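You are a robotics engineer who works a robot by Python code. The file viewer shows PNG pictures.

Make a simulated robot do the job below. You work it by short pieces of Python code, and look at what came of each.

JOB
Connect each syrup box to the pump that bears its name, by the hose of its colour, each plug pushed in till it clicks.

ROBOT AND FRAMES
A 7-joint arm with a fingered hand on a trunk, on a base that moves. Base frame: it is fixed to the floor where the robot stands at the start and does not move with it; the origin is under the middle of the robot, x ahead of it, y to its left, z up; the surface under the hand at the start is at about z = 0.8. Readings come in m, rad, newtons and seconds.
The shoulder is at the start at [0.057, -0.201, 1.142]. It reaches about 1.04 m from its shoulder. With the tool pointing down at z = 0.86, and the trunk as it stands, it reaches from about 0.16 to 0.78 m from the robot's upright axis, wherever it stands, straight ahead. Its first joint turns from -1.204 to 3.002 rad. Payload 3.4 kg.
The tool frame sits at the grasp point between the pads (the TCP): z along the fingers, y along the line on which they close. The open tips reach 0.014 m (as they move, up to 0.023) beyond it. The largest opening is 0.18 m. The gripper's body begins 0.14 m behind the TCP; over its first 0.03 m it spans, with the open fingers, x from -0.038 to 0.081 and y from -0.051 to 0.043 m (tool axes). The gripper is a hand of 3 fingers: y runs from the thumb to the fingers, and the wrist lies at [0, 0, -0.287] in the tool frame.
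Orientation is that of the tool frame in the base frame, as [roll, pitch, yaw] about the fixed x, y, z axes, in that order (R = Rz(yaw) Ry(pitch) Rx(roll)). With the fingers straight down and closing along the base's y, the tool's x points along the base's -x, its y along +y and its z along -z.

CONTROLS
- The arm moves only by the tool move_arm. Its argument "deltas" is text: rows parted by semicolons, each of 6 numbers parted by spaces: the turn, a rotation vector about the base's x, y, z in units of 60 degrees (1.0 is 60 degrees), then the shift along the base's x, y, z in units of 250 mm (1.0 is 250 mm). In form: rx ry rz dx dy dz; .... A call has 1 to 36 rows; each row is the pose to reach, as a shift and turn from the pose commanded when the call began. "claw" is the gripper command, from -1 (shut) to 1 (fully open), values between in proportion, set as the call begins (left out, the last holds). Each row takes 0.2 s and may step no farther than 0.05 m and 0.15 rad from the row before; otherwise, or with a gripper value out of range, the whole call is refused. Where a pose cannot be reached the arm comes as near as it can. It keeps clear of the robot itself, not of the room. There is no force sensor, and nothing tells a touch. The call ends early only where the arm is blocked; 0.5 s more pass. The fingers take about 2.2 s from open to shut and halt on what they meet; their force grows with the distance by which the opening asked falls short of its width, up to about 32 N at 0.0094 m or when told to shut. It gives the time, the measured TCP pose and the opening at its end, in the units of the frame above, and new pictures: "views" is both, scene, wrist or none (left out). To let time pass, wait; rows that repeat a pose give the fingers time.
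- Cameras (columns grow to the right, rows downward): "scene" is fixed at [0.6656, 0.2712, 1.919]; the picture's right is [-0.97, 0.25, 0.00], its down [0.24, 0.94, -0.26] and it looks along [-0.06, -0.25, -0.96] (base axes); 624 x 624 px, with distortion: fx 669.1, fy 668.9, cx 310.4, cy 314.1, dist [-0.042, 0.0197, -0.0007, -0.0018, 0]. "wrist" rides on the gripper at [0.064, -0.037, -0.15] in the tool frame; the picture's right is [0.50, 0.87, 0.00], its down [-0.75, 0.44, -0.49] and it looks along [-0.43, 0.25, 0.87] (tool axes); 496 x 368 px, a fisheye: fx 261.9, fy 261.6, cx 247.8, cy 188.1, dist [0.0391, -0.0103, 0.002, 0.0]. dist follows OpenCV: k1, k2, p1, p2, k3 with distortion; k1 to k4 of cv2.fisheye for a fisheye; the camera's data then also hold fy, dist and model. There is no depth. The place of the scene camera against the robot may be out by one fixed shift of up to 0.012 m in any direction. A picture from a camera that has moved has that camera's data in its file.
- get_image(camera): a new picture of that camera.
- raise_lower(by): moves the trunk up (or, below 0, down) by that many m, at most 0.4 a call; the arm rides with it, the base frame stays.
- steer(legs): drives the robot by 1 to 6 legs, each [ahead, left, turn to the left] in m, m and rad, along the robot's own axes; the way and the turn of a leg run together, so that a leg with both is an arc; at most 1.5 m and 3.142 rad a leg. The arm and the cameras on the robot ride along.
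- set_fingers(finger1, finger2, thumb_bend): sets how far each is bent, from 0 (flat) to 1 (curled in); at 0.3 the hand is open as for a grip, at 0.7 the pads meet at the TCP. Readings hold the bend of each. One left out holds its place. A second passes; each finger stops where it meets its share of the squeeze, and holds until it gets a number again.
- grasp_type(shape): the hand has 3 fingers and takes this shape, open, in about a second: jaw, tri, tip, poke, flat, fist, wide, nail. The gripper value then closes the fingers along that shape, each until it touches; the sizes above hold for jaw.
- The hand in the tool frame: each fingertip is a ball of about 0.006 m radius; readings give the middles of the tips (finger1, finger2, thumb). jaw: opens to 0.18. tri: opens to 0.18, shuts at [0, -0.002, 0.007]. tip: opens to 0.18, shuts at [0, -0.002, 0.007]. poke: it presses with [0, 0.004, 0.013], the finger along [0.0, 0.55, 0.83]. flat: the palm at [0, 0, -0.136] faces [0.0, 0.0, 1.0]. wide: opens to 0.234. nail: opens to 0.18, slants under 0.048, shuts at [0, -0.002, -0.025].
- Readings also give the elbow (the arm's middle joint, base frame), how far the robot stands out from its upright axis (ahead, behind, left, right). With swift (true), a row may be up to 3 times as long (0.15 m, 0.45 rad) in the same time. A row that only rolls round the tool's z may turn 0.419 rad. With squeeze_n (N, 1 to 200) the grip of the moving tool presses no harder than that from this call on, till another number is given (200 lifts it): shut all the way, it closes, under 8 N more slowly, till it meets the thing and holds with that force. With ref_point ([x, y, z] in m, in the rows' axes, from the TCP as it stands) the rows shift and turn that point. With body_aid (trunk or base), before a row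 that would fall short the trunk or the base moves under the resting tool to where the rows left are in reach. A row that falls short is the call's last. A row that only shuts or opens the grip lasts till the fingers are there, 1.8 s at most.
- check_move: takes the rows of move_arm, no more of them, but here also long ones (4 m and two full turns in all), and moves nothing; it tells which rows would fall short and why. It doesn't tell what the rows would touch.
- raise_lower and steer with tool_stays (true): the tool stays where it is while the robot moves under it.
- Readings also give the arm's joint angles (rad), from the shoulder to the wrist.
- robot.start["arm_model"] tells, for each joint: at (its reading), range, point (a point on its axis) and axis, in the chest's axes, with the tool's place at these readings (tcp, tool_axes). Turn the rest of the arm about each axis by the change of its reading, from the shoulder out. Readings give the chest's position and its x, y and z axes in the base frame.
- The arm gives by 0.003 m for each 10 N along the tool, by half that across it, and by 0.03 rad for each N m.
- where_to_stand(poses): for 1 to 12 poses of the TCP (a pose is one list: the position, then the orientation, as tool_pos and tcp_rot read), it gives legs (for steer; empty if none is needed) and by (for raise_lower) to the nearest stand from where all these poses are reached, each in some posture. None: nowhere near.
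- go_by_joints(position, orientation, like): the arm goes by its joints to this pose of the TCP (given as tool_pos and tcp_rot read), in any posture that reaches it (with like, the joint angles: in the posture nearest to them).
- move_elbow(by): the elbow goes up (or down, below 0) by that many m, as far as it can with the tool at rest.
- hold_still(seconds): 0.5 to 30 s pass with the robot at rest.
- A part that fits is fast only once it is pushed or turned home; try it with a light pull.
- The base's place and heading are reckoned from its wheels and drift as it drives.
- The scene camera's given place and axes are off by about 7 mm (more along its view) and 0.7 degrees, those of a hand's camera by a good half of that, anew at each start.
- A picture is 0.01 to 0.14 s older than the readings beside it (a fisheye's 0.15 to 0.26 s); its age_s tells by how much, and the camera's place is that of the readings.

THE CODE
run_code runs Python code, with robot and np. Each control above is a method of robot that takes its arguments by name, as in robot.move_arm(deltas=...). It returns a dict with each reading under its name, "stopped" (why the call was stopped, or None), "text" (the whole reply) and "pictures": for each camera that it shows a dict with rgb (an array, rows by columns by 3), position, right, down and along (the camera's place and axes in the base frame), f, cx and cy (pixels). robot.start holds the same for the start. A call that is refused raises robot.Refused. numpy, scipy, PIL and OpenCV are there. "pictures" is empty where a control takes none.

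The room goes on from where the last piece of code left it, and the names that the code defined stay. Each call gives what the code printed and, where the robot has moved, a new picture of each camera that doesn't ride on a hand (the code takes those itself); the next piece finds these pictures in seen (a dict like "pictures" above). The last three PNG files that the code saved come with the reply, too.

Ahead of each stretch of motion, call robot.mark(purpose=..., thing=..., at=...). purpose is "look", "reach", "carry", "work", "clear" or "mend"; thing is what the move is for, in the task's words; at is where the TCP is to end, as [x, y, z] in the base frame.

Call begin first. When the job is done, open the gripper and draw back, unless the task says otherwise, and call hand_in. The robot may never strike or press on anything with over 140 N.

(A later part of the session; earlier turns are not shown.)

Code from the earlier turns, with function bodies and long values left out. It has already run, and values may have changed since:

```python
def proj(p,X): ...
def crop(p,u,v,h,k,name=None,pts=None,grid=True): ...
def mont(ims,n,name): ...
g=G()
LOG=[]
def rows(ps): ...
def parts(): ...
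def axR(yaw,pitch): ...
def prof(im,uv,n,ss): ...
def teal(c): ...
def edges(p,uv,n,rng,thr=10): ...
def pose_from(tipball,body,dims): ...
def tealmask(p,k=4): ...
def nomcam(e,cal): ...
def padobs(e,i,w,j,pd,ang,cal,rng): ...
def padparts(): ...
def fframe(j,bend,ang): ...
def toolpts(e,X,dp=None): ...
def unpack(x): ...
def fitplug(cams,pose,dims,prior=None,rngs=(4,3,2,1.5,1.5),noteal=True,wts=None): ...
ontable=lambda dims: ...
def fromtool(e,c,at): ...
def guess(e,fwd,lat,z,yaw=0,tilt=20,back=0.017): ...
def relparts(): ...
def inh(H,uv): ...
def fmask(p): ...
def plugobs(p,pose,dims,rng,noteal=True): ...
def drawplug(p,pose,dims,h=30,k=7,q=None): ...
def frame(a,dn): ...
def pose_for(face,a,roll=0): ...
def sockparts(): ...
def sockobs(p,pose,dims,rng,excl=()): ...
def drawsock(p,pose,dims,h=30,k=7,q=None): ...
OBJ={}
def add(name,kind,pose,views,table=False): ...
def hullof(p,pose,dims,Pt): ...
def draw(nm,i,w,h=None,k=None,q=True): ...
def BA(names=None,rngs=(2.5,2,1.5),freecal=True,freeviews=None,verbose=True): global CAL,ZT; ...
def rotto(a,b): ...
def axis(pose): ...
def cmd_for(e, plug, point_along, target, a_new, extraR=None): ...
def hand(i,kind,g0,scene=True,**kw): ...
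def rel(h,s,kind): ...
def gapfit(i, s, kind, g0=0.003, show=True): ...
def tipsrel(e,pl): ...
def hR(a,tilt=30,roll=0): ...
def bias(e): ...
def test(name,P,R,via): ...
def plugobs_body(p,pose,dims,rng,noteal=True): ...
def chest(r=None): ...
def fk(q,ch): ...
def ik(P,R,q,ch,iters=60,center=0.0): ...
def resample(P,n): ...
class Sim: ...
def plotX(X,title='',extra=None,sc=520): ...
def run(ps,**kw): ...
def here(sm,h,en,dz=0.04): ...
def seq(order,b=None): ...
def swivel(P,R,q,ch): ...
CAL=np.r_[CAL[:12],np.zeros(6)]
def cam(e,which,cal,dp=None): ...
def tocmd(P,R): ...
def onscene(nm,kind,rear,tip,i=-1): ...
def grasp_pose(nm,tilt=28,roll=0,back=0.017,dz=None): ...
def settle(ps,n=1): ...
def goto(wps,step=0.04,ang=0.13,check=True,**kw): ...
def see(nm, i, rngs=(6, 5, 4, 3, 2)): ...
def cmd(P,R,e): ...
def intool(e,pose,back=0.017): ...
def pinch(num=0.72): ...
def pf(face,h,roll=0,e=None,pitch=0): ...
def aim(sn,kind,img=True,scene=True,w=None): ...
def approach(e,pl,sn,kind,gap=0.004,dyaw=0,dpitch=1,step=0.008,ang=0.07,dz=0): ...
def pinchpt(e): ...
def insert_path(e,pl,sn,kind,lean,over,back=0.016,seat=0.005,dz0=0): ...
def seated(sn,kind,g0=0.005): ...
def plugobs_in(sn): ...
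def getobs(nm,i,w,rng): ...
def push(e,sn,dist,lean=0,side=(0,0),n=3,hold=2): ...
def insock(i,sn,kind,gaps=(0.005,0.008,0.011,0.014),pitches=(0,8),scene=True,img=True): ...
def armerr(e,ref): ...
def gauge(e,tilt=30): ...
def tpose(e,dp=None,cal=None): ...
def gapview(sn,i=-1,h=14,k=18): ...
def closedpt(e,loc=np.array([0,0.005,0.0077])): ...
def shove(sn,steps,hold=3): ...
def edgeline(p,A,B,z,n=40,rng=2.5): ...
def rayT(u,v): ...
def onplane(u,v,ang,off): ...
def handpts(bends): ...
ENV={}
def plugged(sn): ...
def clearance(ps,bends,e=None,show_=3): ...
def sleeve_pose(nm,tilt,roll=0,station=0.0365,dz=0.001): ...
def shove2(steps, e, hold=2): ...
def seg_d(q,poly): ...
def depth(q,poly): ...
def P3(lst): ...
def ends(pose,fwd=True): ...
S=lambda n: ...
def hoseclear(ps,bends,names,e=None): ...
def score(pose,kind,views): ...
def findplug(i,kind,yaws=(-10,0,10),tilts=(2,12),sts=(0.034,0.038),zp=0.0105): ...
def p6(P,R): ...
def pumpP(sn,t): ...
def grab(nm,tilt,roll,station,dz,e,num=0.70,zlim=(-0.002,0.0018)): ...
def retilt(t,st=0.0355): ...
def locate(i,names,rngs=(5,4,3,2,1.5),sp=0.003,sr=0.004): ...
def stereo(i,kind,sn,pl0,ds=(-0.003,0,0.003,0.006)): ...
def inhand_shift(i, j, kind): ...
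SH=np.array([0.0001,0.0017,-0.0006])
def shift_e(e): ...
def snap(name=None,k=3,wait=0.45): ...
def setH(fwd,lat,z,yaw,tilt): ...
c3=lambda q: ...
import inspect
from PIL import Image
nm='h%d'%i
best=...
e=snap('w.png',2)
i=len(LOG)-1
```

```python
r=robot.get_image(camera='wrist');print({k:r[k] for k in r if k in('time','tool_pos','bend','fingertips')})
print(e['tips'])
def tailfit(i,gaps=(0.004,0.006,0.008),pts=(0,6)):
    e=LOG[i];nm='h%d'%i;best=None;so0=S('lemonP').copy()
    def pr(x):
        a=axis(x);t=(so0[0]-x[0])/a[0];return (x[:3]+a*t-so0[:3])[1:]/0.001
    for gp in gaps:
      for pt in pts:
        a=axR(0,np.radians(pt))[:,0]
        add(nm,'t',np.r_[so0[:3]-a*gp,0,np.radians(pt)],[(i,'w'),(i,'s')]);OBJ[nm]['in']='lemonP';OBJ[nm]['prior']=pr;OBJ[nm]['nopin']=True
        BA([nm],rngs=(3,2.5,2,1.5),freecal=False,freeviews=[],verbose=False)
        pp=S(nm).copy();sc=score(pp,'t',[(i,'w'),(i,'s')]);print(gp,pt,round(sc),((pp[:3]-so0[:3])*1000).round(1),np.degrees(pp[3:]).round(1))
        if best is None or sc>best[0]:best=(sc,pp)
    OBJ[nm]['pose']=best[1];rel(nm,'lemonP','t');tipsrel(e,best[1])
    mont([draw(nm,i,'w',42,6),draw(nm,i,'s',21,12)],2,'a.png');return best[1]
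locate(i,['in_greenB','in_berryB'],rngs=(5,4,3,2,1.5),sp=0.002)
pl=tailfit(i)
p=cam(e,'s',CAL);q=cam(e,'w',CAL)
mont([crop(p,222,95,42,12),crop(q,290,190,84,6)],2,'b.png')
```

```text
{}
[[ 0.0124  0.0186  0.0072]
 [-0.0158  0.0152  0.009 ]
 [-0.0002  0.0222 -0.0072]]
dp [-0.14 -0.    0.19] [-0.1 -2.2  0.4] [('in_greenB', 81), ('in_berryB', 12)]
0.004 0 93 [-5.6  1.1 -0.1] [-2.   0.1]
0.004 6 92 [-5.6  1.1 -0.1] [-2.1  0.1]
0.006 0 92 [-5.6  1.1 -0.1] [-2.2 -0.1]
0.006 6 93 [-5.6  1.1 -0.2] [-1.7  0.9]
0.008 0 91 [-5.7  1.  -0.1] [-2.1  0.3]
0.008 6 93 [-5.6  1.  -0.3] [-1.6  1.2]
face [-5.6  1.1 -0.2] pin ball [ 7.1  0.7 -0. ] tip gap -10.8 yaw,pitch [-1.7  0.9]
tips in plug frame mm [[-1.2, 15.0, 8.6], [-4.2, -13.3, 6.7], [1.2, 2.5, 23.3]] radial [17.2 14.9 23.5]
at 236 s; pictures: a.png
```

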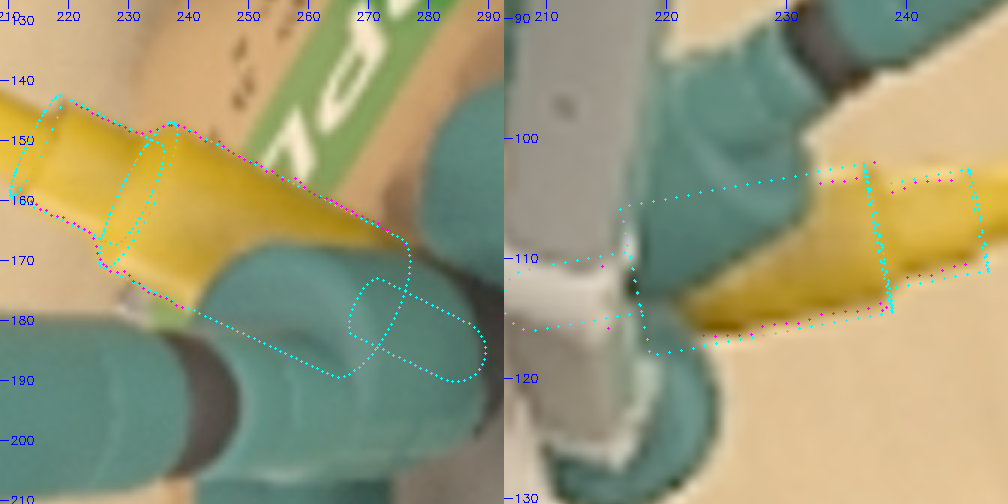

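```python
cur=toolpts(e,np.array([[0,0.003,0.009]]))[0];tgt=pl[:3]+axR(*pl[3:])@np.array([-0.0375,0,-0.001]);d=(tgt-cur)*1000;print(d.round(1))
r=shove2([(-1,-0.7,2),(-5,-0.7,2),(-11,-0.7,2),(-17,-0.5,1),(d[0]-0.7,-0.3,-1)],e,1)
e=snap('w.png',2);i=len(LOG)-1;e['dp']=LOG[i-1]['dp'].copy()
locate(i,['lemonP','in_greenB','in_greenP','in_berryB'],rngs=(4,3,2,1.5),sp=0.002)
pl=tailfit(i,gaps=(0.005,0.007),pts=(0,4))
cur=toolpts(e,np.array([[0,0.003,0.009]]))[0];tgt=pl[:3]+axR(*pl[3:])@np.array([-0.0375,0,-0.001]);d=(tgt-cur)*1000;print(d.round(1))
```

```text
[-21.   -1.7  -6.9]
t 238.3 P [ 0.6314 -0.2836  1.0636] err mm [-0.7592 -0.5586  0.0627] rot err [-0.0006 -0.0019 -0.0006] stop None 
  bend [0.62, 0.62, 0.82] tips [[0.02, 0.0133, 0.0072], [-0.0197, 0.0138, 0.0072], [-0.0002, 0.0222, -0.0072]] w 0.0109 
  q [1.593, 0.963, -1.309, 1.258, 1.442, -1.721, 0.305] elbow [0.2377, -0.2741, 1.269]
snap 110 cam in tool [ 0.0644 -0.0346 -0.1489]
dp [0.04 0.11 0.2 ] [ 0.7 -1.7 -0. ] [('lemonP', 62), ('in_greenB', 80), ('in_berryB', 31)]
0.005 0 107 [-5.   0.4  0.1] [-0.7  1.2]
0.005 4 108 [-5.   0.4  0.1] [-0.7  1.3]
0.007 0 108 [-5.1  0.4  0.1] [-0.7  1.2]
0.007 4 108 [-5.   0.4  0.1] [-0.7  1.2]
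face [-5.1  0.4  0.1] pin ball [7.7 0.2 0.3] tip gap -11.3 yaw,pitch [-0.7  1.2]
tips in plug frame mm [[-27.2, 20.9, 6.0], [-27.2, -18.8, 6.3], [-19.7, 0.7, 21.1]] radial [21.8 19.8 21.1]
[ 0.2 -1.  -4.5]
at 238 s; pictures: scene, w.png, a.png
```

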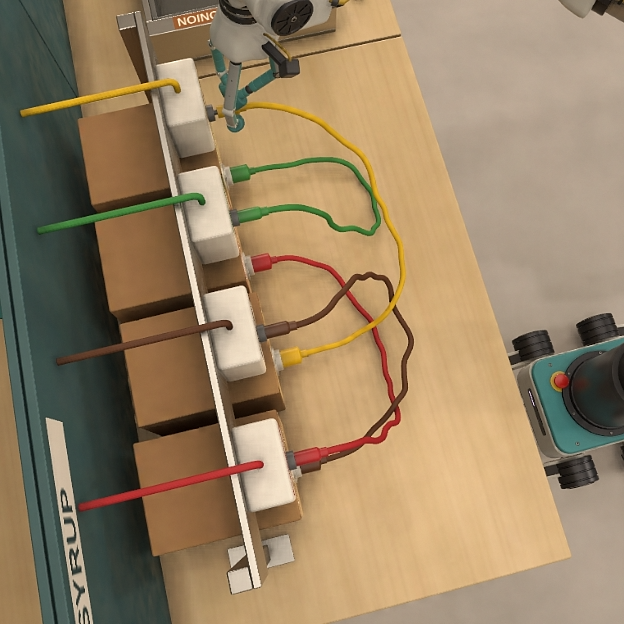

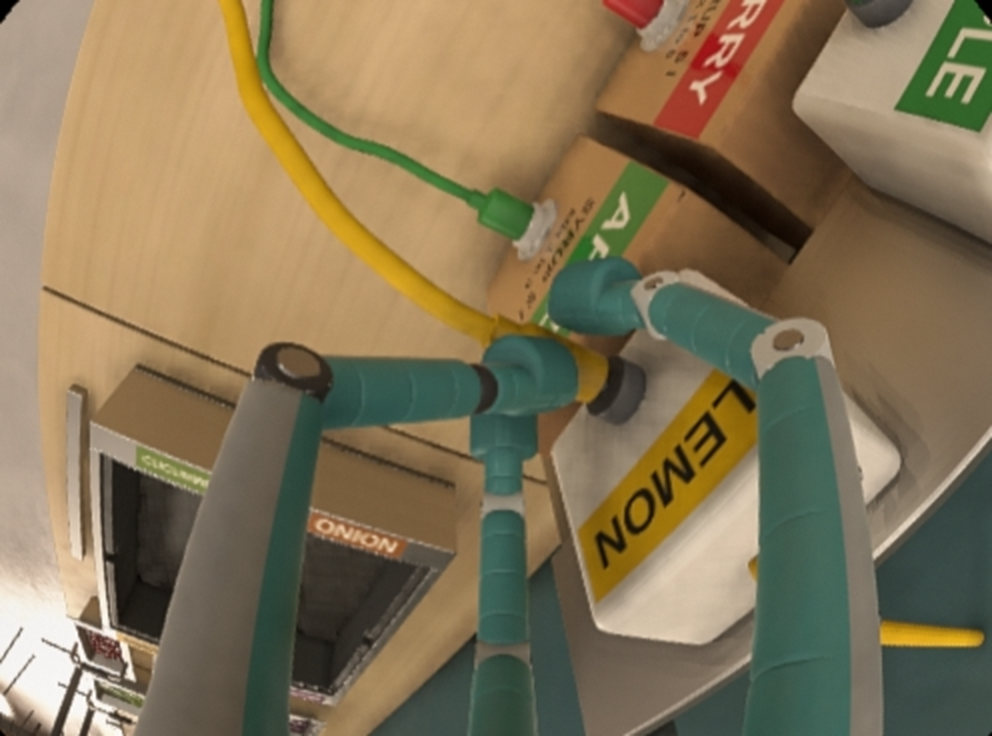

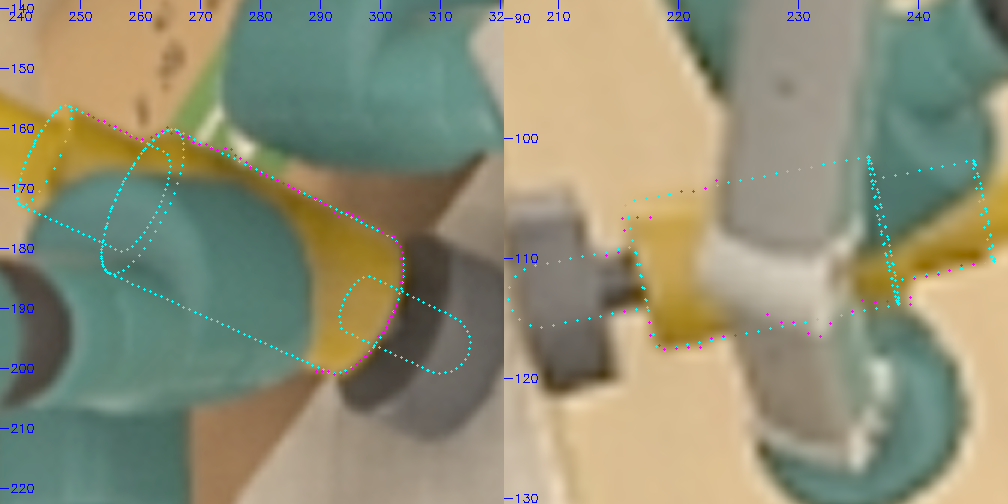

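```python
r=shove2([(0.2,-0.4,-2.3),(0.3,-0.7,-4.6)],e,1)
pinch(0.705)
e=snap('w.png',2);i=len(LOG)-1;e['dp']=LOG[i-1]['dp'].copy()
locate(i,['lemonP','in_greenB','in_greenP','in_berryB'],rngs=(4,3,2,1.5),sp=0.002)
pl=tailfit(i,gaps=(0.005,0.008),pts=(0,4))
```

```text
t 239.1 P [ 0.6332 -0.2829  1.0581] err mm [ 0.7408  0.8414 -0.8373] rot err [-0.0006 -0.0009 -0.0006] stop None 
  bend [0.62, 0.62, 0.82] tips [[0.0214, 0.0118, 0.0072], [-0.0205, 0.0114, 0.0069], [-0.0002, 0.0222, -0.0072]] w 0.0115 
  q [1.587, 0.962, -1.309, 1.257, 1.44, -1.714, 0.305] elbow [0.2383, -0.2773, 1.265]
t 240.2 P [ 0.6332 -0.2838  1.059 ] err mm [ 0.7408 -0.0586  0.0627] rot err [ 0.0003 -0.0059 -0.0005] stop None 
  bend [0.68, 0.68, 0.82] tips [[0.0088, 0.0031, 0.0089], [-0.0101, 0.004, 0.01], [-0.0002, 0.0222, -0.0072]] w 0.0108 
  q [1.588, 0.963, -1.309, 1.258, 1.44, -1.712, 0.305] elbow [0.2383, -0.2773, 1.265]
snap 111 cam in tool [ 0.0648 -0.037  -0.1501]
dp [-0.03  0.1   0.08] [ 1.2 -2.   1. ] [('lemonP', 66), ('in_greenB', 81), ('in_berryB', 29)]
0.005 0 72 [-4.7  0.7 -0.3] [-0.2  2.7]
0.005 4 72 [-4.7  0.7 -0.3] [-0.1  2.9]
0.008 0 72 [-4.7  0.7 -0.3] [-0.1  2.7]
0.008 4 72 [-4.7  0.7 -0.3] [-0.2  2.9]
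face [-4.7  0.7 -0.3] pin ball [8.1 0.7 0.3] tip gap -11.7 yaw,pitch [-0.1  2.7]
tips in plug frame mm [[-36.7, 9.6, 1.8], [-36.2, -9.4, 0.9], [-18.7, 0.3, 19.0]] radial [ 9.7  9.4 19. ]
at 240 s; pictures: scene, w.png, a.png
```

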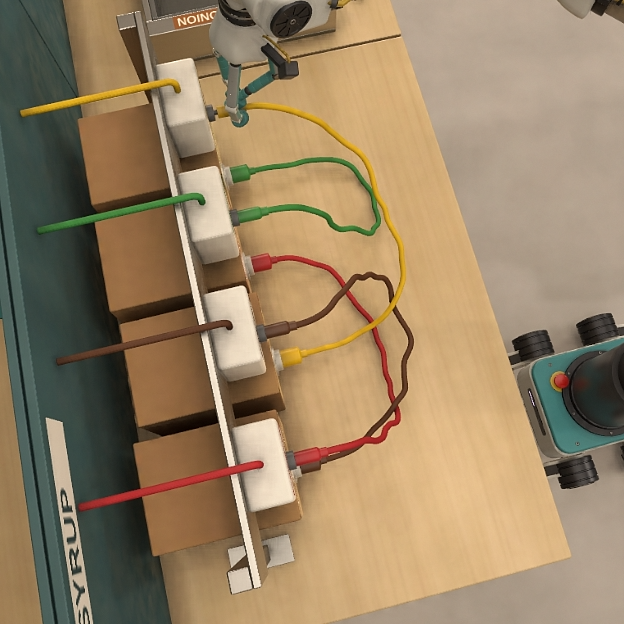

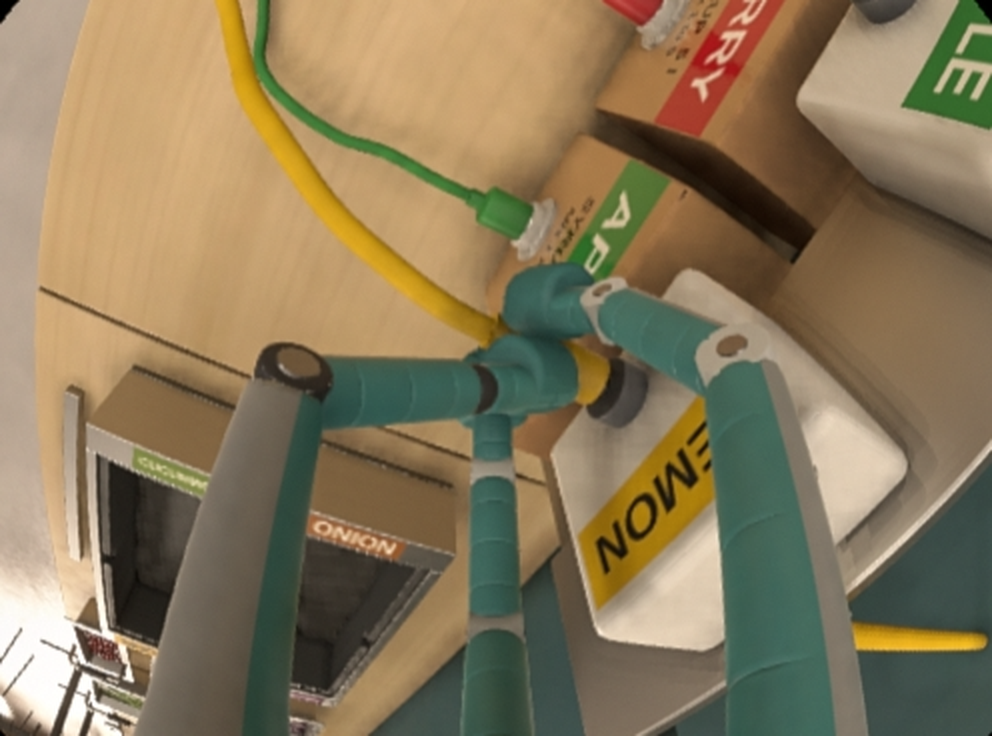

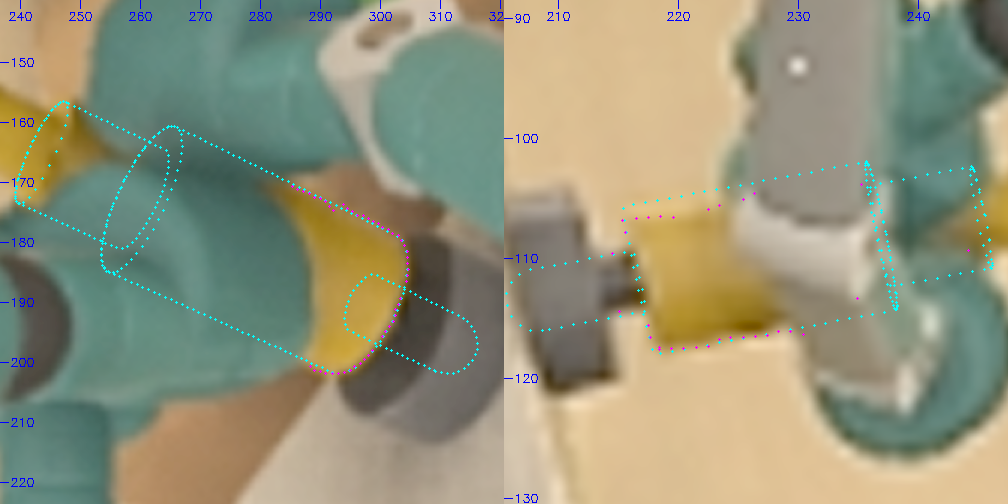

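```python
for k in [61,62,63,64,65,66,90,91,92,93,94,95,111]:
    L=LOG[k];print(k,(np.array(L['tips'])*1000).round(1).tolist(),'err',((L['P']-L['cP'])*1000).round(1),'cP',L['cP'].round(4),'zt',L['cR'][:,2].round(3))
    if 'h%d'%k in OBJ:
        sn='colaP' if k<80 else 'greenP' if k<100 else 'lemonP'
        rel('h%d'%k,sn,'t');tipsrel(L,S('h%d'%k))
rel('h85','berryP','t');print(LOG[85]['cR'][:,2],LOG[86]['cR'][:,2])
ims=[]
for k in (85,86,92,93,107,111):
    ims.append(crop(cam(LOG[k],'w',CAL),280,180,56,4))
mont(ims,2,'a.png')
```

```text
61 [[11.0, -1.3, 6.9], [-7.4, 0.7, 6.6], [0.1, 18.3, -4.5]] err [-1.4 -1.1 -0.1] cP [0.6251 0.0554 1.0628] zt [ 0.005 -0.001 -1.   ]
face [-19.4   0.6   2.9] pin ball [-6.6  0.5  2.9] tip gap 3.0 yaw,pitch [-0.5 -0. ]
tips in plug frame mm [[-36.3, 9.0, 2.8], [-35.0, -9.4, 3.1], [-17.2, -2.6, 14.3]] radial [ 9.5  9.9 14.6]
62 [[9.7, -1.5, 7.2], [-7.4, 0.7, 6.6], [-0.5, 20.4, -5.3]] err [-2.1 -1.7  2.6] cP [0.6346 0.055  1.0608] zt [ 0.005 -0.001 -1.   ]
face [-11.9  -0.3   0.1] pin ball [ 0.9 -0.2  0.3] tip gap -4.5 yaw,pitch [0.4 1. ]
tips in plug frame mm [[-36.6, 9.2, 5.4], [-35.3, -8.0, 6.0], [-15.1, -2.1, 17.7]] radial [10.7 10.  17.8]
63 [[8.8, -7.1, 6.6], [-9.3, -5.8, 5.5], [-0.2, 19.0, -6.1]] err [-6.4 -1.4  1.8] cP [0.6514 0.055  1.0607] zt [ 0.178 -0.001 -0.984]
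face [-4.4 -0.8  0.4] pin ball [ 8.4 -0.4  0.9] tip gap -12.0 yaw,pitch [1.6 2.3]
tips in plug frame mm [[-35.7, 9.0, 4.1], [-35.8, -9.1, 5.3], [-12.1, -1.7, 20.0]] radial [ 9.9 10.6 20.1]
64 [[8.8, -7.1, 6.6], [-10.4, -7.1, 5.2], [-0.2, 19.0, -6.1]] err [-4.1 -1.1  0.6] cP [0.6564 0.057  1.0627] zt [ 0.178 -0.001 -0.984]
65 [[9.9, 2.0, 8.1], [-9.6, 3.5, 7.2], [-0.2, 19.0, -6.1]] err [-0.6 -0.8  1.5] cP [0.6399 0.056  1.0617] zt [ 0.178 -0.001 -0.984]
66 [[24.9, 14.0, 6.7], [-25.1, 13.9, 6.9], [0.8, 22.5, -8.1]] err [-0.9 -0.1  0. ] cP [ 0.5458 -0.2751  0.8461] zt [-0.08  -0.329 -0.941]
90 [[8.8, 2.8, 9.0], [-9.9, 3.2, 9.1], [0.3, 21.4, -6.5]] err [0.8 2.3 2.1] cP [ 0.4071 -0.3768  0.813 ] zt [-0.01  -0.292 -0.956]
face [-275.2 -302.7 -244.8] pin ball [-275.4 -315.5 -244.9] tip gap 275.5 yaw,pitch [-90.9  -0.2]
tips in plug frame mm [[-36.4, 10.4, 2.1], [-36.2, -8.3, 2.1], [-23.5, 1.7, 22.5]] radial [10.6  8.6 22.6]
91 [[10.5, 9.0, 9.0], [-8.6, 8.5, 9.0], [0.3, 21.4, -6.5]] err [-0.4  1.7 -1.7] cP [ 0.6075 -0.1174  1.0551] zt [ 0.053  0.009 -0.999]
face [-28.1  -3.2  -9.9] pin ball [-15.4  -3.3 -11.7] tip gap 11.9 yaw,pitch [-0.7 -7.9]
tips in plug frame mm [[-35.5, 9.8, -1.3], [-36.0, -9.3, -1.6], [-26.3, -0.6, 16.1]] radial [ 9.9  9.4 16.2]
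92 [[10.5, 9.0, 9.0], [-8.6, 8.5, 9.0], [0.3, 21.4, -6.5]] err [ 0.3  0.9 -2.9] cP [ 0.6149 -0.1148  1.0589] zt [ 0.195  0.011 -0.981]
face [-18.5   0.5   0.8] pin ball [-5.7  0.6  1. ] tip gap 2.1 yaw,pitch [0.6 0.6]
tips in plug frame mm [[-35.4, 10.2, -1.3], [-36.2, -8.9, -1.7], [-26.1, -0.4, 16.0]] radial [10.3  9.1 16. ]
93 [[9.9, 0.6, 8.3], [-9.1, -0.2, 6.8], [0.3, 21.4, -6.5]] err [-5.6 -0.  -3. ] cP [ 0.6499 -0.1136  1.0612] zt [ 0.195  0.011 -0.981]
94 [[9.3, 11.2, 9.1], [-9.2, 10.6, 9.1], [0.3, 21.4, -6.5]] err [ 3.   1.7 -1.2] cP [ 0.6299 -0.1148  1.0587] zt [ 0.195  0.011 -0.981]
95 [[24.2, 15.0, 8.1], [-25.4, 15.2, 7.3], [-0.3, 25.2, -9.2]] err [-1.7  2.  -2.2] cP [0.4123 0.2196 0.8522] zt [-0.047  0.344 -0.938]
111 [[8.8, 3.1, 8.9], [-10.1, 4.0, 10.0], [-0.2, 22.2, -7.2]] err [ 0.8  1.6 -0.5] cP [ 0.6325 -0.2837  1.0589] zt [ 0.098 -0.009 -0.995]
face [-4.7  0.7 -0.3] pin ball [8.1 0.7 0.3] tip gap -11.7 yaw,pitch [-0.1  2.7]
tips in plug frame mm [[-36.7, 9.6, 1.8], [-36.2, -9.4, 0.9], [-18.7, 0.3, 19.0]] radial [ 9.7  9.4 19. ]
face [-12.    0.5   0. ] pin ball [ 0.8 -0.   0. ] tip gap -4.4 yaw,pitch [-2.4 -0.1]
[ 0.0769 -0.0093 -0.997 ] [ 0.1463 -0.0093 -0.9892]
at 240 s; pictures: a.png
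```

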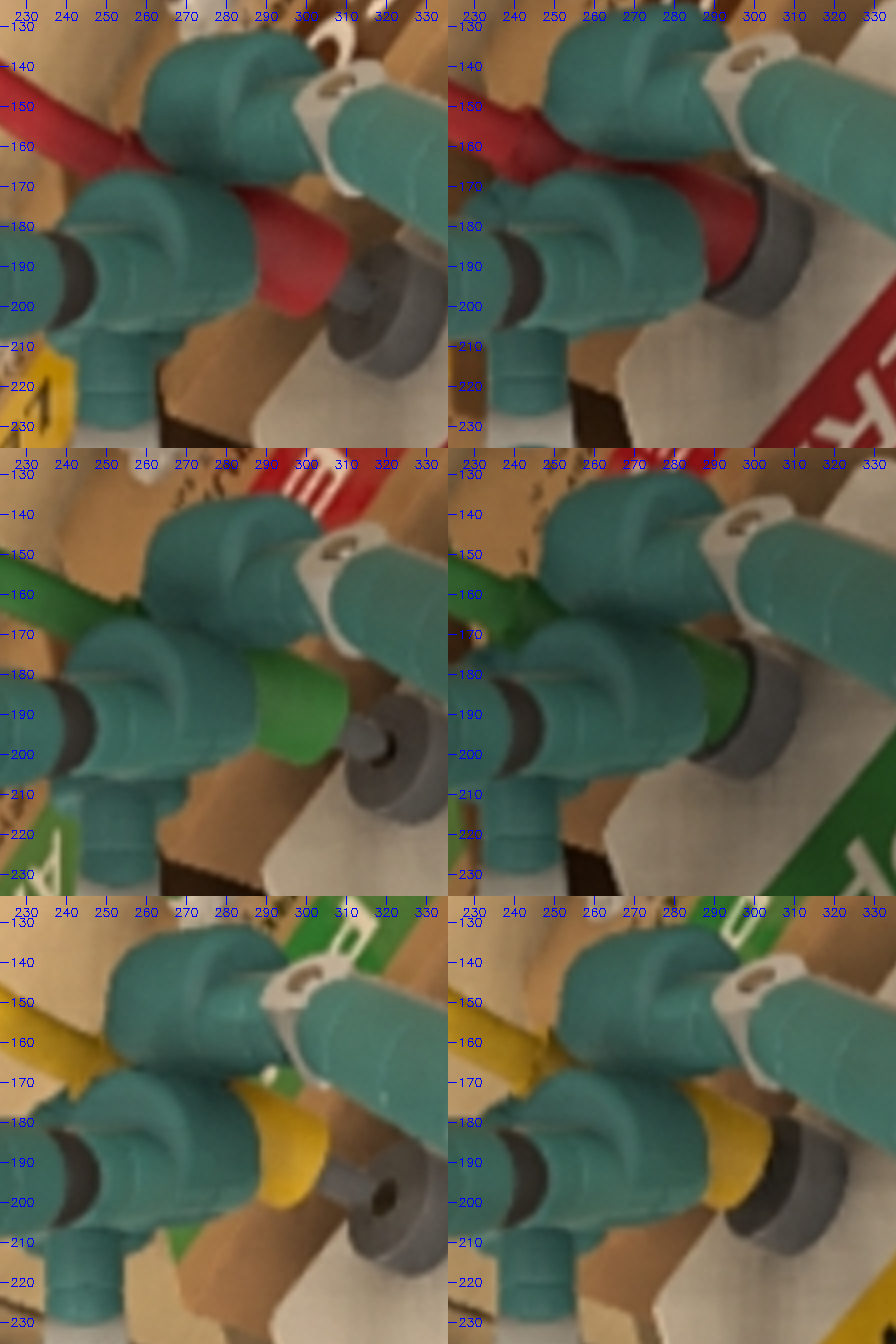

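```python
robot.mark(purpose='work',thing='press the yellow plug home in the LEMON pump',at=[0.650,-0.283,1.059])
r=shove2([(2,0,0,1.5),(5,0,0,3),(8,0.1,0.1,4.5),(11,0.2,0.2,5),(14,0.3,0.3,5),(16.5,0.3,0.4,5),(18.5,0.3,0.5,5)],e,3)
e=snap('w.png',2);i=len(LOG)-1;e['dp']=LOG[i-1]['dp'].copy()
gapview('lemonP')
```

```text
t 242.5 P [ 0.643  -0.2837  1.057 ] err mm [-7.1886 -0.2586 -2.0135] rot err [-0.0027  0.0094 -0.0062] stop None 
  bend [0.69, 0.69, 0.82] tips [[0.0099, 0.0014, 0.007], [-0.0099, 0.001, 0.007], [-0.0002, 0.0222, -0.0072]] w 0.0122 
  q [1.562, 0.988, -1.292, 1.299, 1.415, -1.642, 0.323] elbow [0.2321, -0.2822, 1.2621]
snap 112 cam in tool [ 0.064  -0.0356 -0.1508]
at 242 s; pictures: scene, w.png, a.png
```

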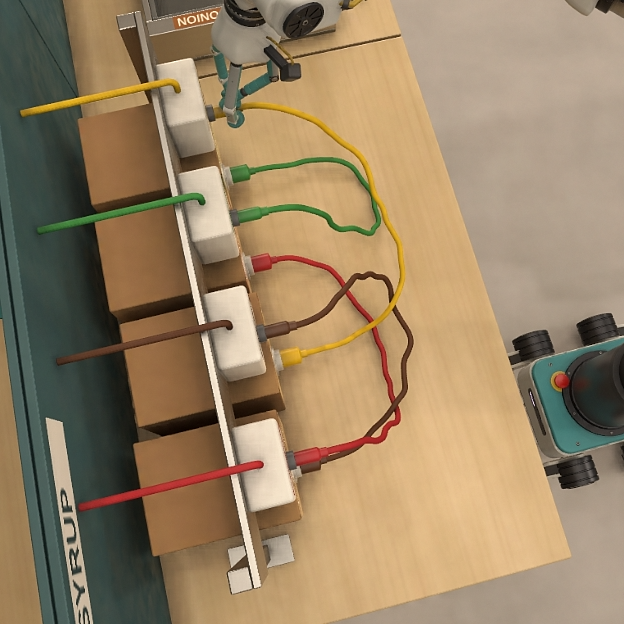

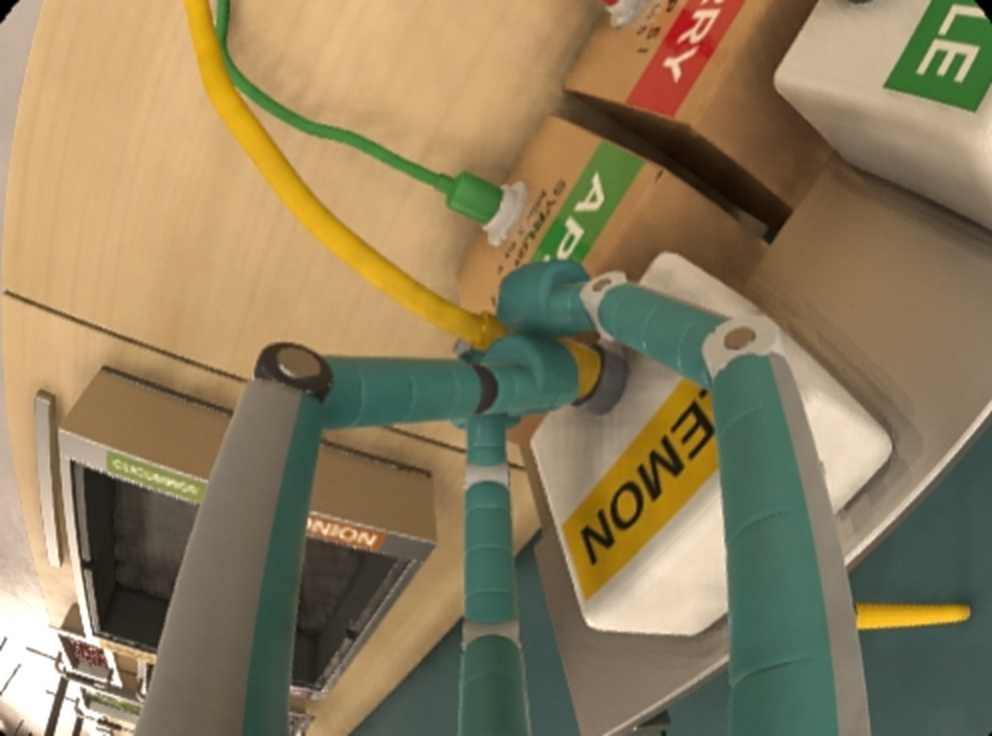

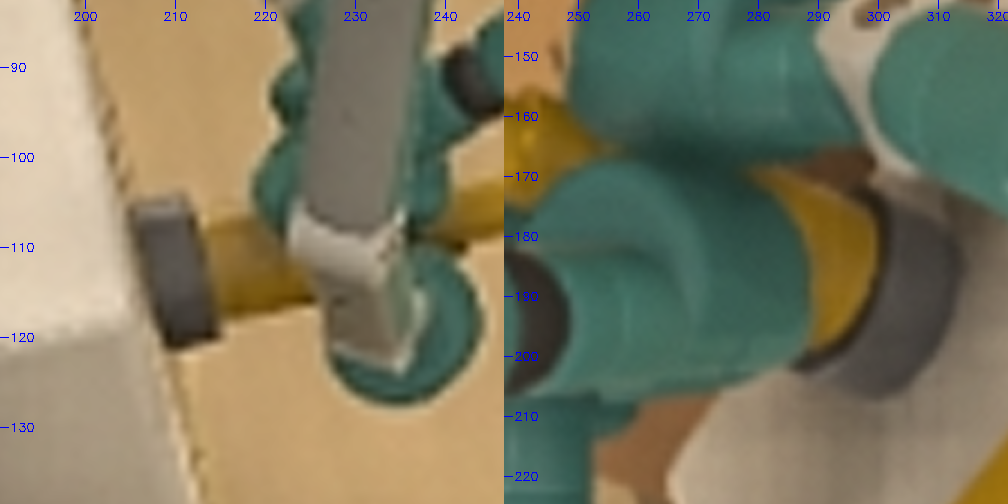

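```python
robot.mark(purpose='work',thing='light pull to check the yellow plug in the LEMON pump',at=[0.631,-0.284,1.058])
r=shove2([(-6,0,0),(-12,-0.1,-0.2),(-16.5,-0.2,-0.4),(-19.5,-0.3,-0.6)],e,2)
e=snap('w.png',2);i=len(LOG)-1;e['dp']=LOG[i-1]['dp'].copy()
gapview('lemonP')
```

```text
t 243.7 P [ 0.63   -0.2832  1.0568] err mm [-0.6886  0.5414 -1.6135] rot err [-0.0009  0.0014 -0.0041] stop None 
  bend [0.66, 0.66, 0.82] tips [[0.0097, 0.012, 0.0086], [-0.0102, 0.0124, 0.0092], [-0.0002, 0.0222, -0.0072]] w 0.0061 
  q [1.546, 1.044, -1.279, 1.391, 1.421, -1.639, 0.358] elbow [0.2188, -0.2921, 1.2584]
snap 113 cam in tool [ 0.0615 -0.0364 -0.1505]
at 244 s; pictures: scene, w.png, a.png
```

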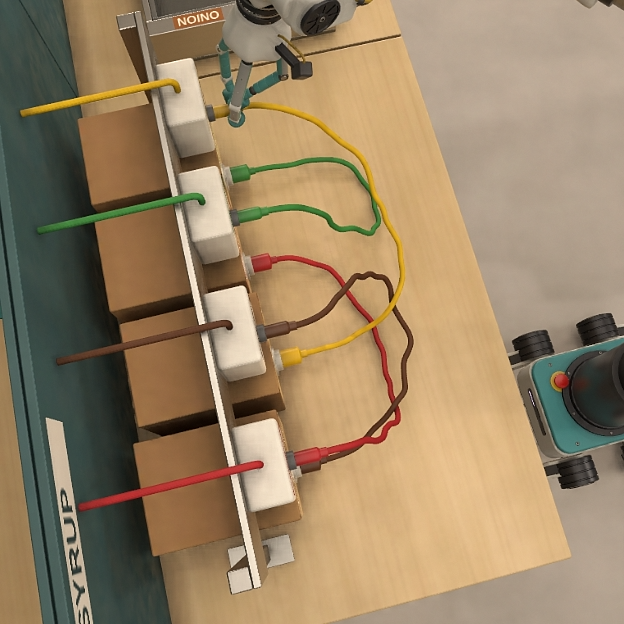

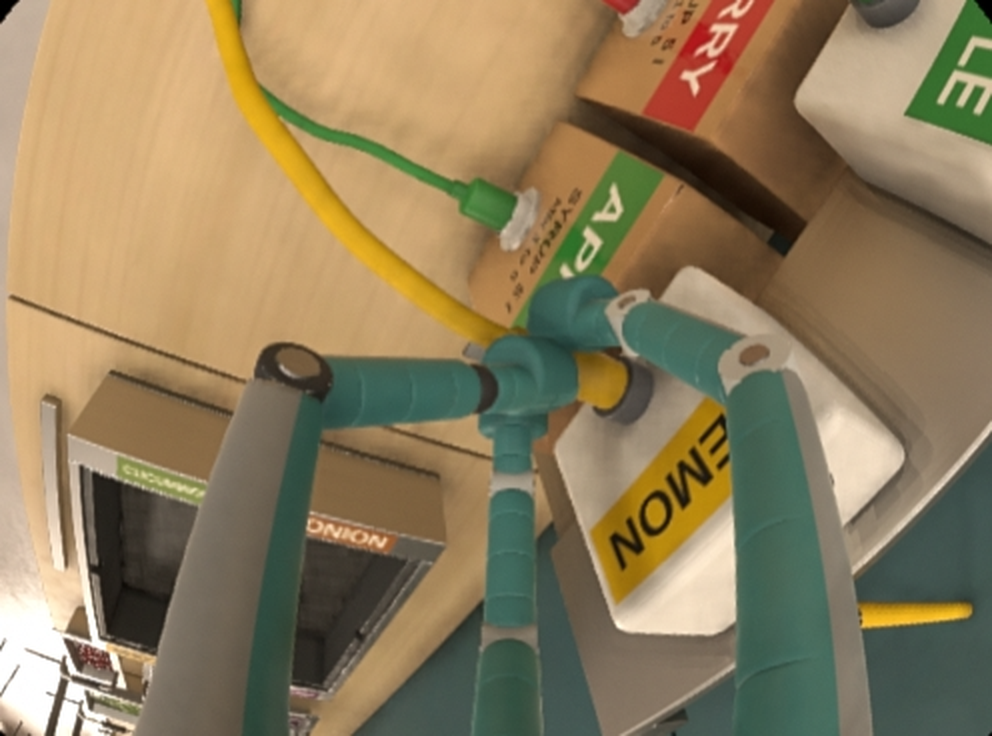

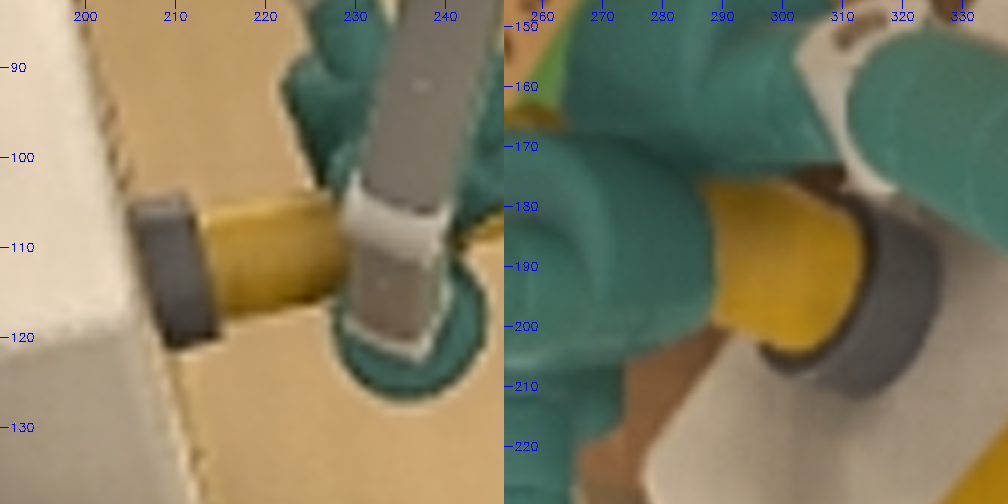

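```python
robot.mark(purpose='clear',thing='let go of the yellow plug and draw back',at=[0.50,-0.31,1.17])
P0,R0=g.P.copy(),g.R.copy()
ps1=[(P0+np.array(d),R0) for d in ([0,0,0.008],[-0.003,0,0.024],[-0.012,-0.001,0.044])]
ps2=[(P0+np.array(d),R0) for d in ([-0.028,-0.004,0.062],[-0.05,-0.009,0.078],[-0.074,-0.014,0.091],[-0.096,-0.019,0.101],[-0.114,-0.023,0.108],[-0.126,-0.025,0.111],[-0.13,-0.026,0.112])]
print(robot.check_move(deltas=rows(ps1+ps2))['text'][:400])
clearance(ps1,[0.625,0.625,0.82],e,1);clearance(ps2,[0.3,0.3,0.3],e,1)
```

```text
every row is in reach
fingertips at the last pose, as now bent (base frame): [[0.514, -0.3, 1.163], [0.514, -0.32, 1.163], [0.521, -0.31, 1.181]]
clear mm [('lemonP', np.float64(26.0), 'row', 0, 'pt', 53), ('pumplemonP', np.float64(27.7), 'row', 0, 'pt', 11)]
clear mm [('pumplemonP', np.float64(37.2), 'row', 0, 'pt', 17), ('pumpgreenP', np.float64(46.3), 'row', 0, 'pt', 17)]
at 244 s; pictures: scene
```

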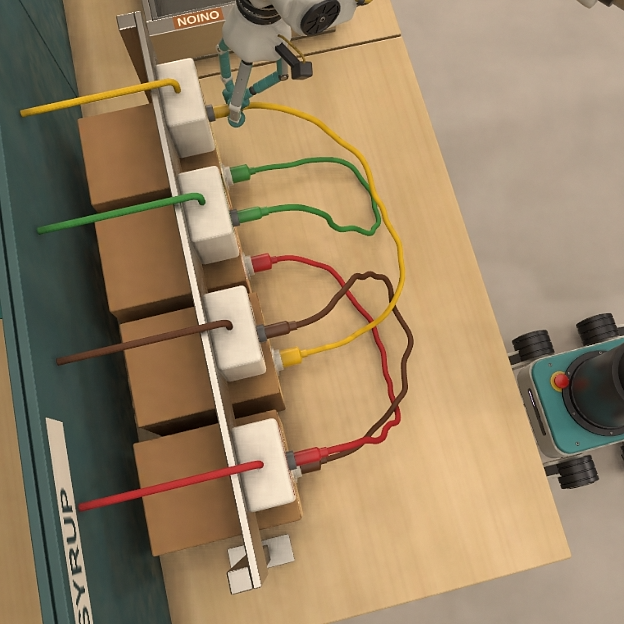

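```python
pinch(0.625)
r=run(ps1)
r=run(ps2,claw=1)
e=snap('w.png',2);i=len(LOG)-1
p=cam(e,'s',CAL);ims=[]
for sn in ['lemonP','greenP','colaP','berryP','greenB','berryB','lemonB','colaB']:
    so=S(sn);u,v=proj(p,so[:3]-axis(so)*0.01).ravel();ims.append(crop(p,u,v,28,6))
mont(ims,4,'a.png')
print(g.last['bend'],g.last['grip_width'])
```

```text
t 245.1 P [ 0.6304 -0.2831  1.0576] err mm [-0.2886  0.6414 -0.8135] rot err [-0.001  -0.0006 -0.0041] stop None 
  bend [0.62, 0.62, 0.82] tips [[0.0202, 0.012, 0.0075], [-0.0194, 0.0139, 0.0069], [0.0003, 0.0209, -0.0073]] w 0.0113 
  q [1.546, 1.044, -1.279, 1.391, 1.422, -1.637, 0.356] elbow [0.2188, -0.2921, 1.2584]
t 246.4 P [ 0.6174 -0.2837  1.1012] err mm [-1.2886  1.0414 -1.2135] rot err [-0.001  -0.0006 -0.0021] stop None 
  bend [0.62, 0.62, 0.82] tips [[0.0209, 0.0115, 0.007], [-0.0209, 0.012, 0.0072], [0.0003, 0.0209, -0.0073]] w 0.0113 
  q [1.649, 1.058, -1.302, 1.41, 1.464, -1.71, 0.365] elbow [0.2101, -0.2985, 1.2781]
t 248.3 P [ 0.5    -0.3098  1.1701] err mm [-0.6886 -0.0586 -0.3135] rot err [-0.001  -0.0006 -0.0041] stop None 
  bend [0.3, 0.3, 0.3] tips [[0.0843, 0.0481, 0.0071], [-0.084, 0.0482, 0.0066], [0.0001, -0.0964, 0.006]] w 0.1799 
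  q [1.735, 1.312, -1.22, 1.717, 1.587, -1.878, 0.433] elbow [0.1209, -0.3428, 1.29]
snap 114 cam in tool [ 0.0621 -0.035  -0.1507]
[0.3, 0.3, 0.3] 0.1799
at 248 s; pictures: scene, w.png, a.png
```

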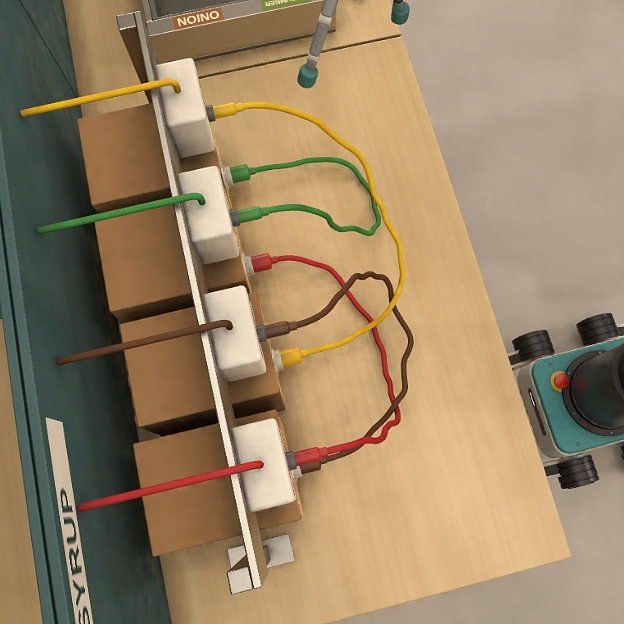

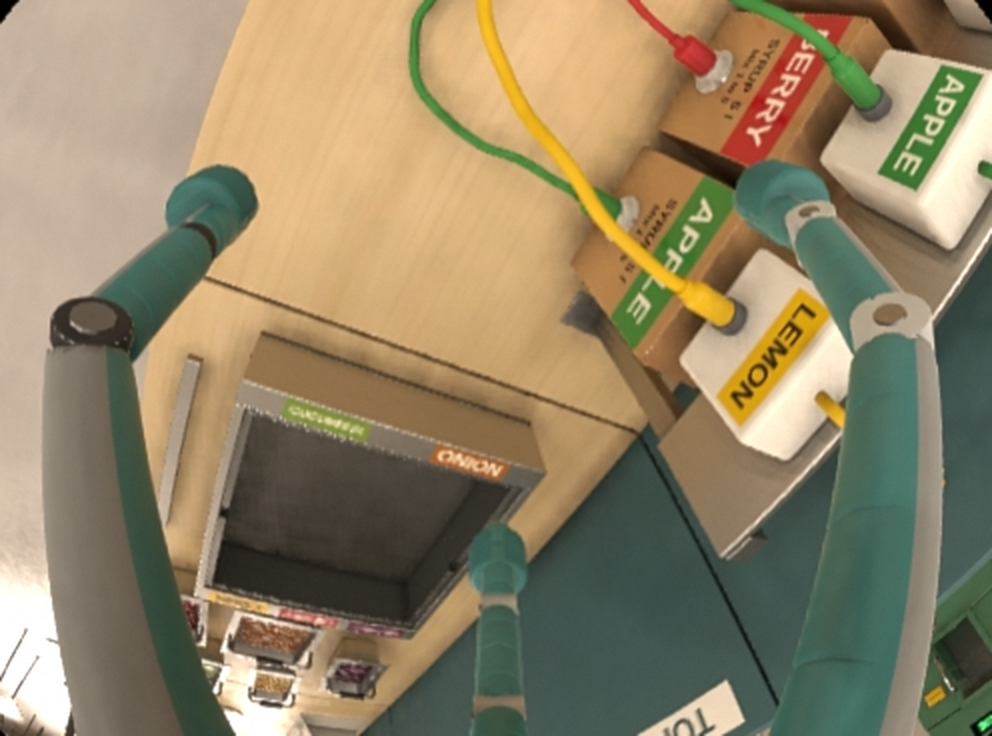

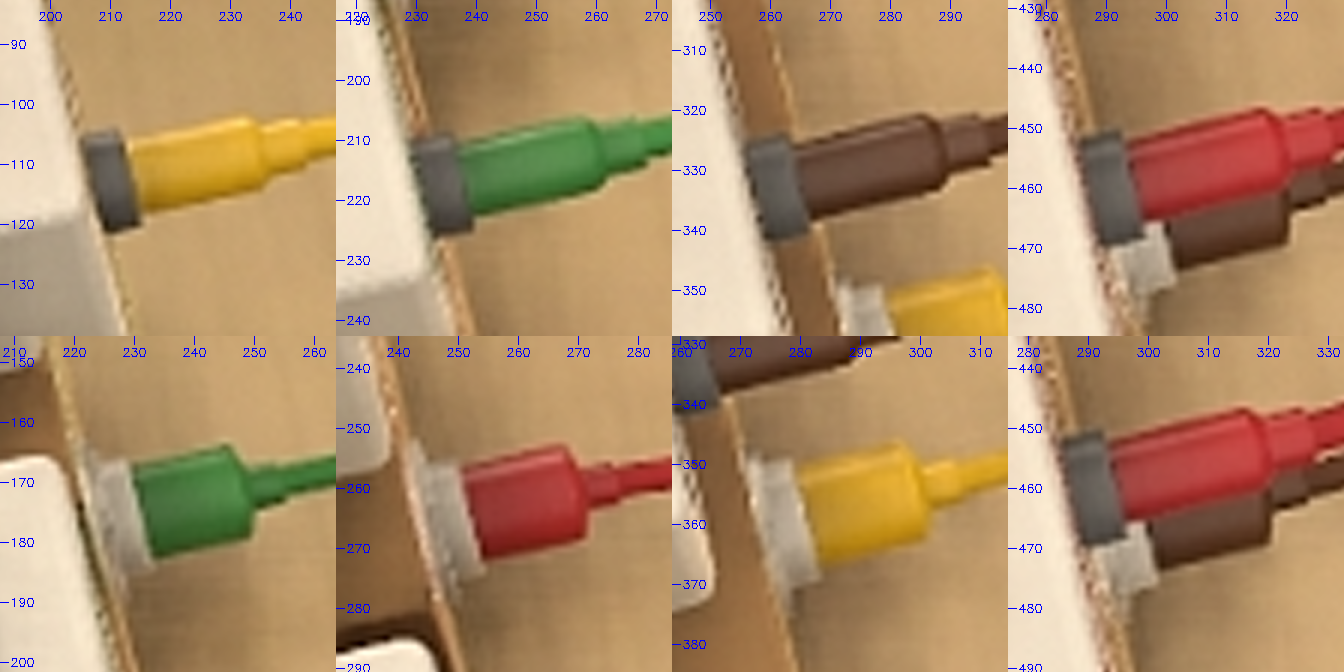

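```python
a=cam(LOG[0],'s',CAL)['rgb'].astype(float);b=p['rgb'].astype(float)
dd=np.clip(np.abs(a-b).max(2)*4,0,255)
Image.fromarray(np.hstack([a,b,np.dstack([dd]*3)]).astype(np.uint8)).save('a.png')
for sn,k in [('lemonP','t'),('greenP','t'),('colaP','t'),('berryP','t'),('greenB','f'),('berryB','f'),('lemonB','f')]:
    add('fin',k,np.r_[S(sn)[:3]-[0.001,0,0],0,0],[(i,'s')]);OBJ['fin']['nopin']=True;so0=S(sn).copy()
    OBJ['fin']['prior']=lambda x:np.r_[(x[1:3]-so0[1:3])/0.0003,x[3:]/0.02]
    BA(['fin'],rngs=(2.5,2,1.5),freecal=False,freeviews=[],verbose=False);print(sn,'gap mm',round((so0[0]-S('fin')[0])*1000,1))
```

```text
lemonP gap mm 0.1
greenP gap mm 0.1
colaP gap mm 0.2
berryP gap mm 0.1
greenB gap mm 0.5
berryB gap mm 0.4
lemonB gap mm 0.2
at 248 s; pictures: a.png
```

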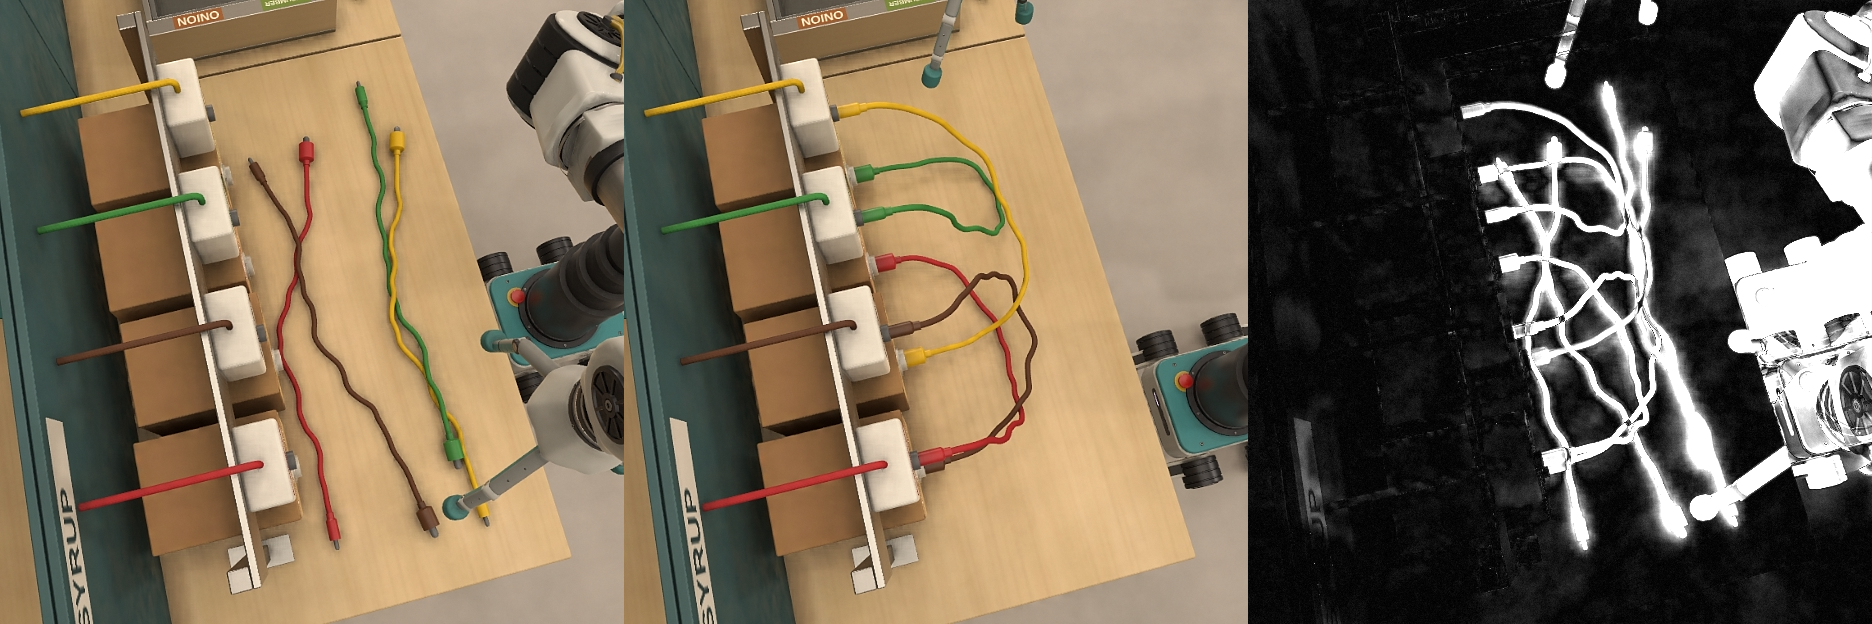

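Request:
hand_in()

```text
Handed in.
```

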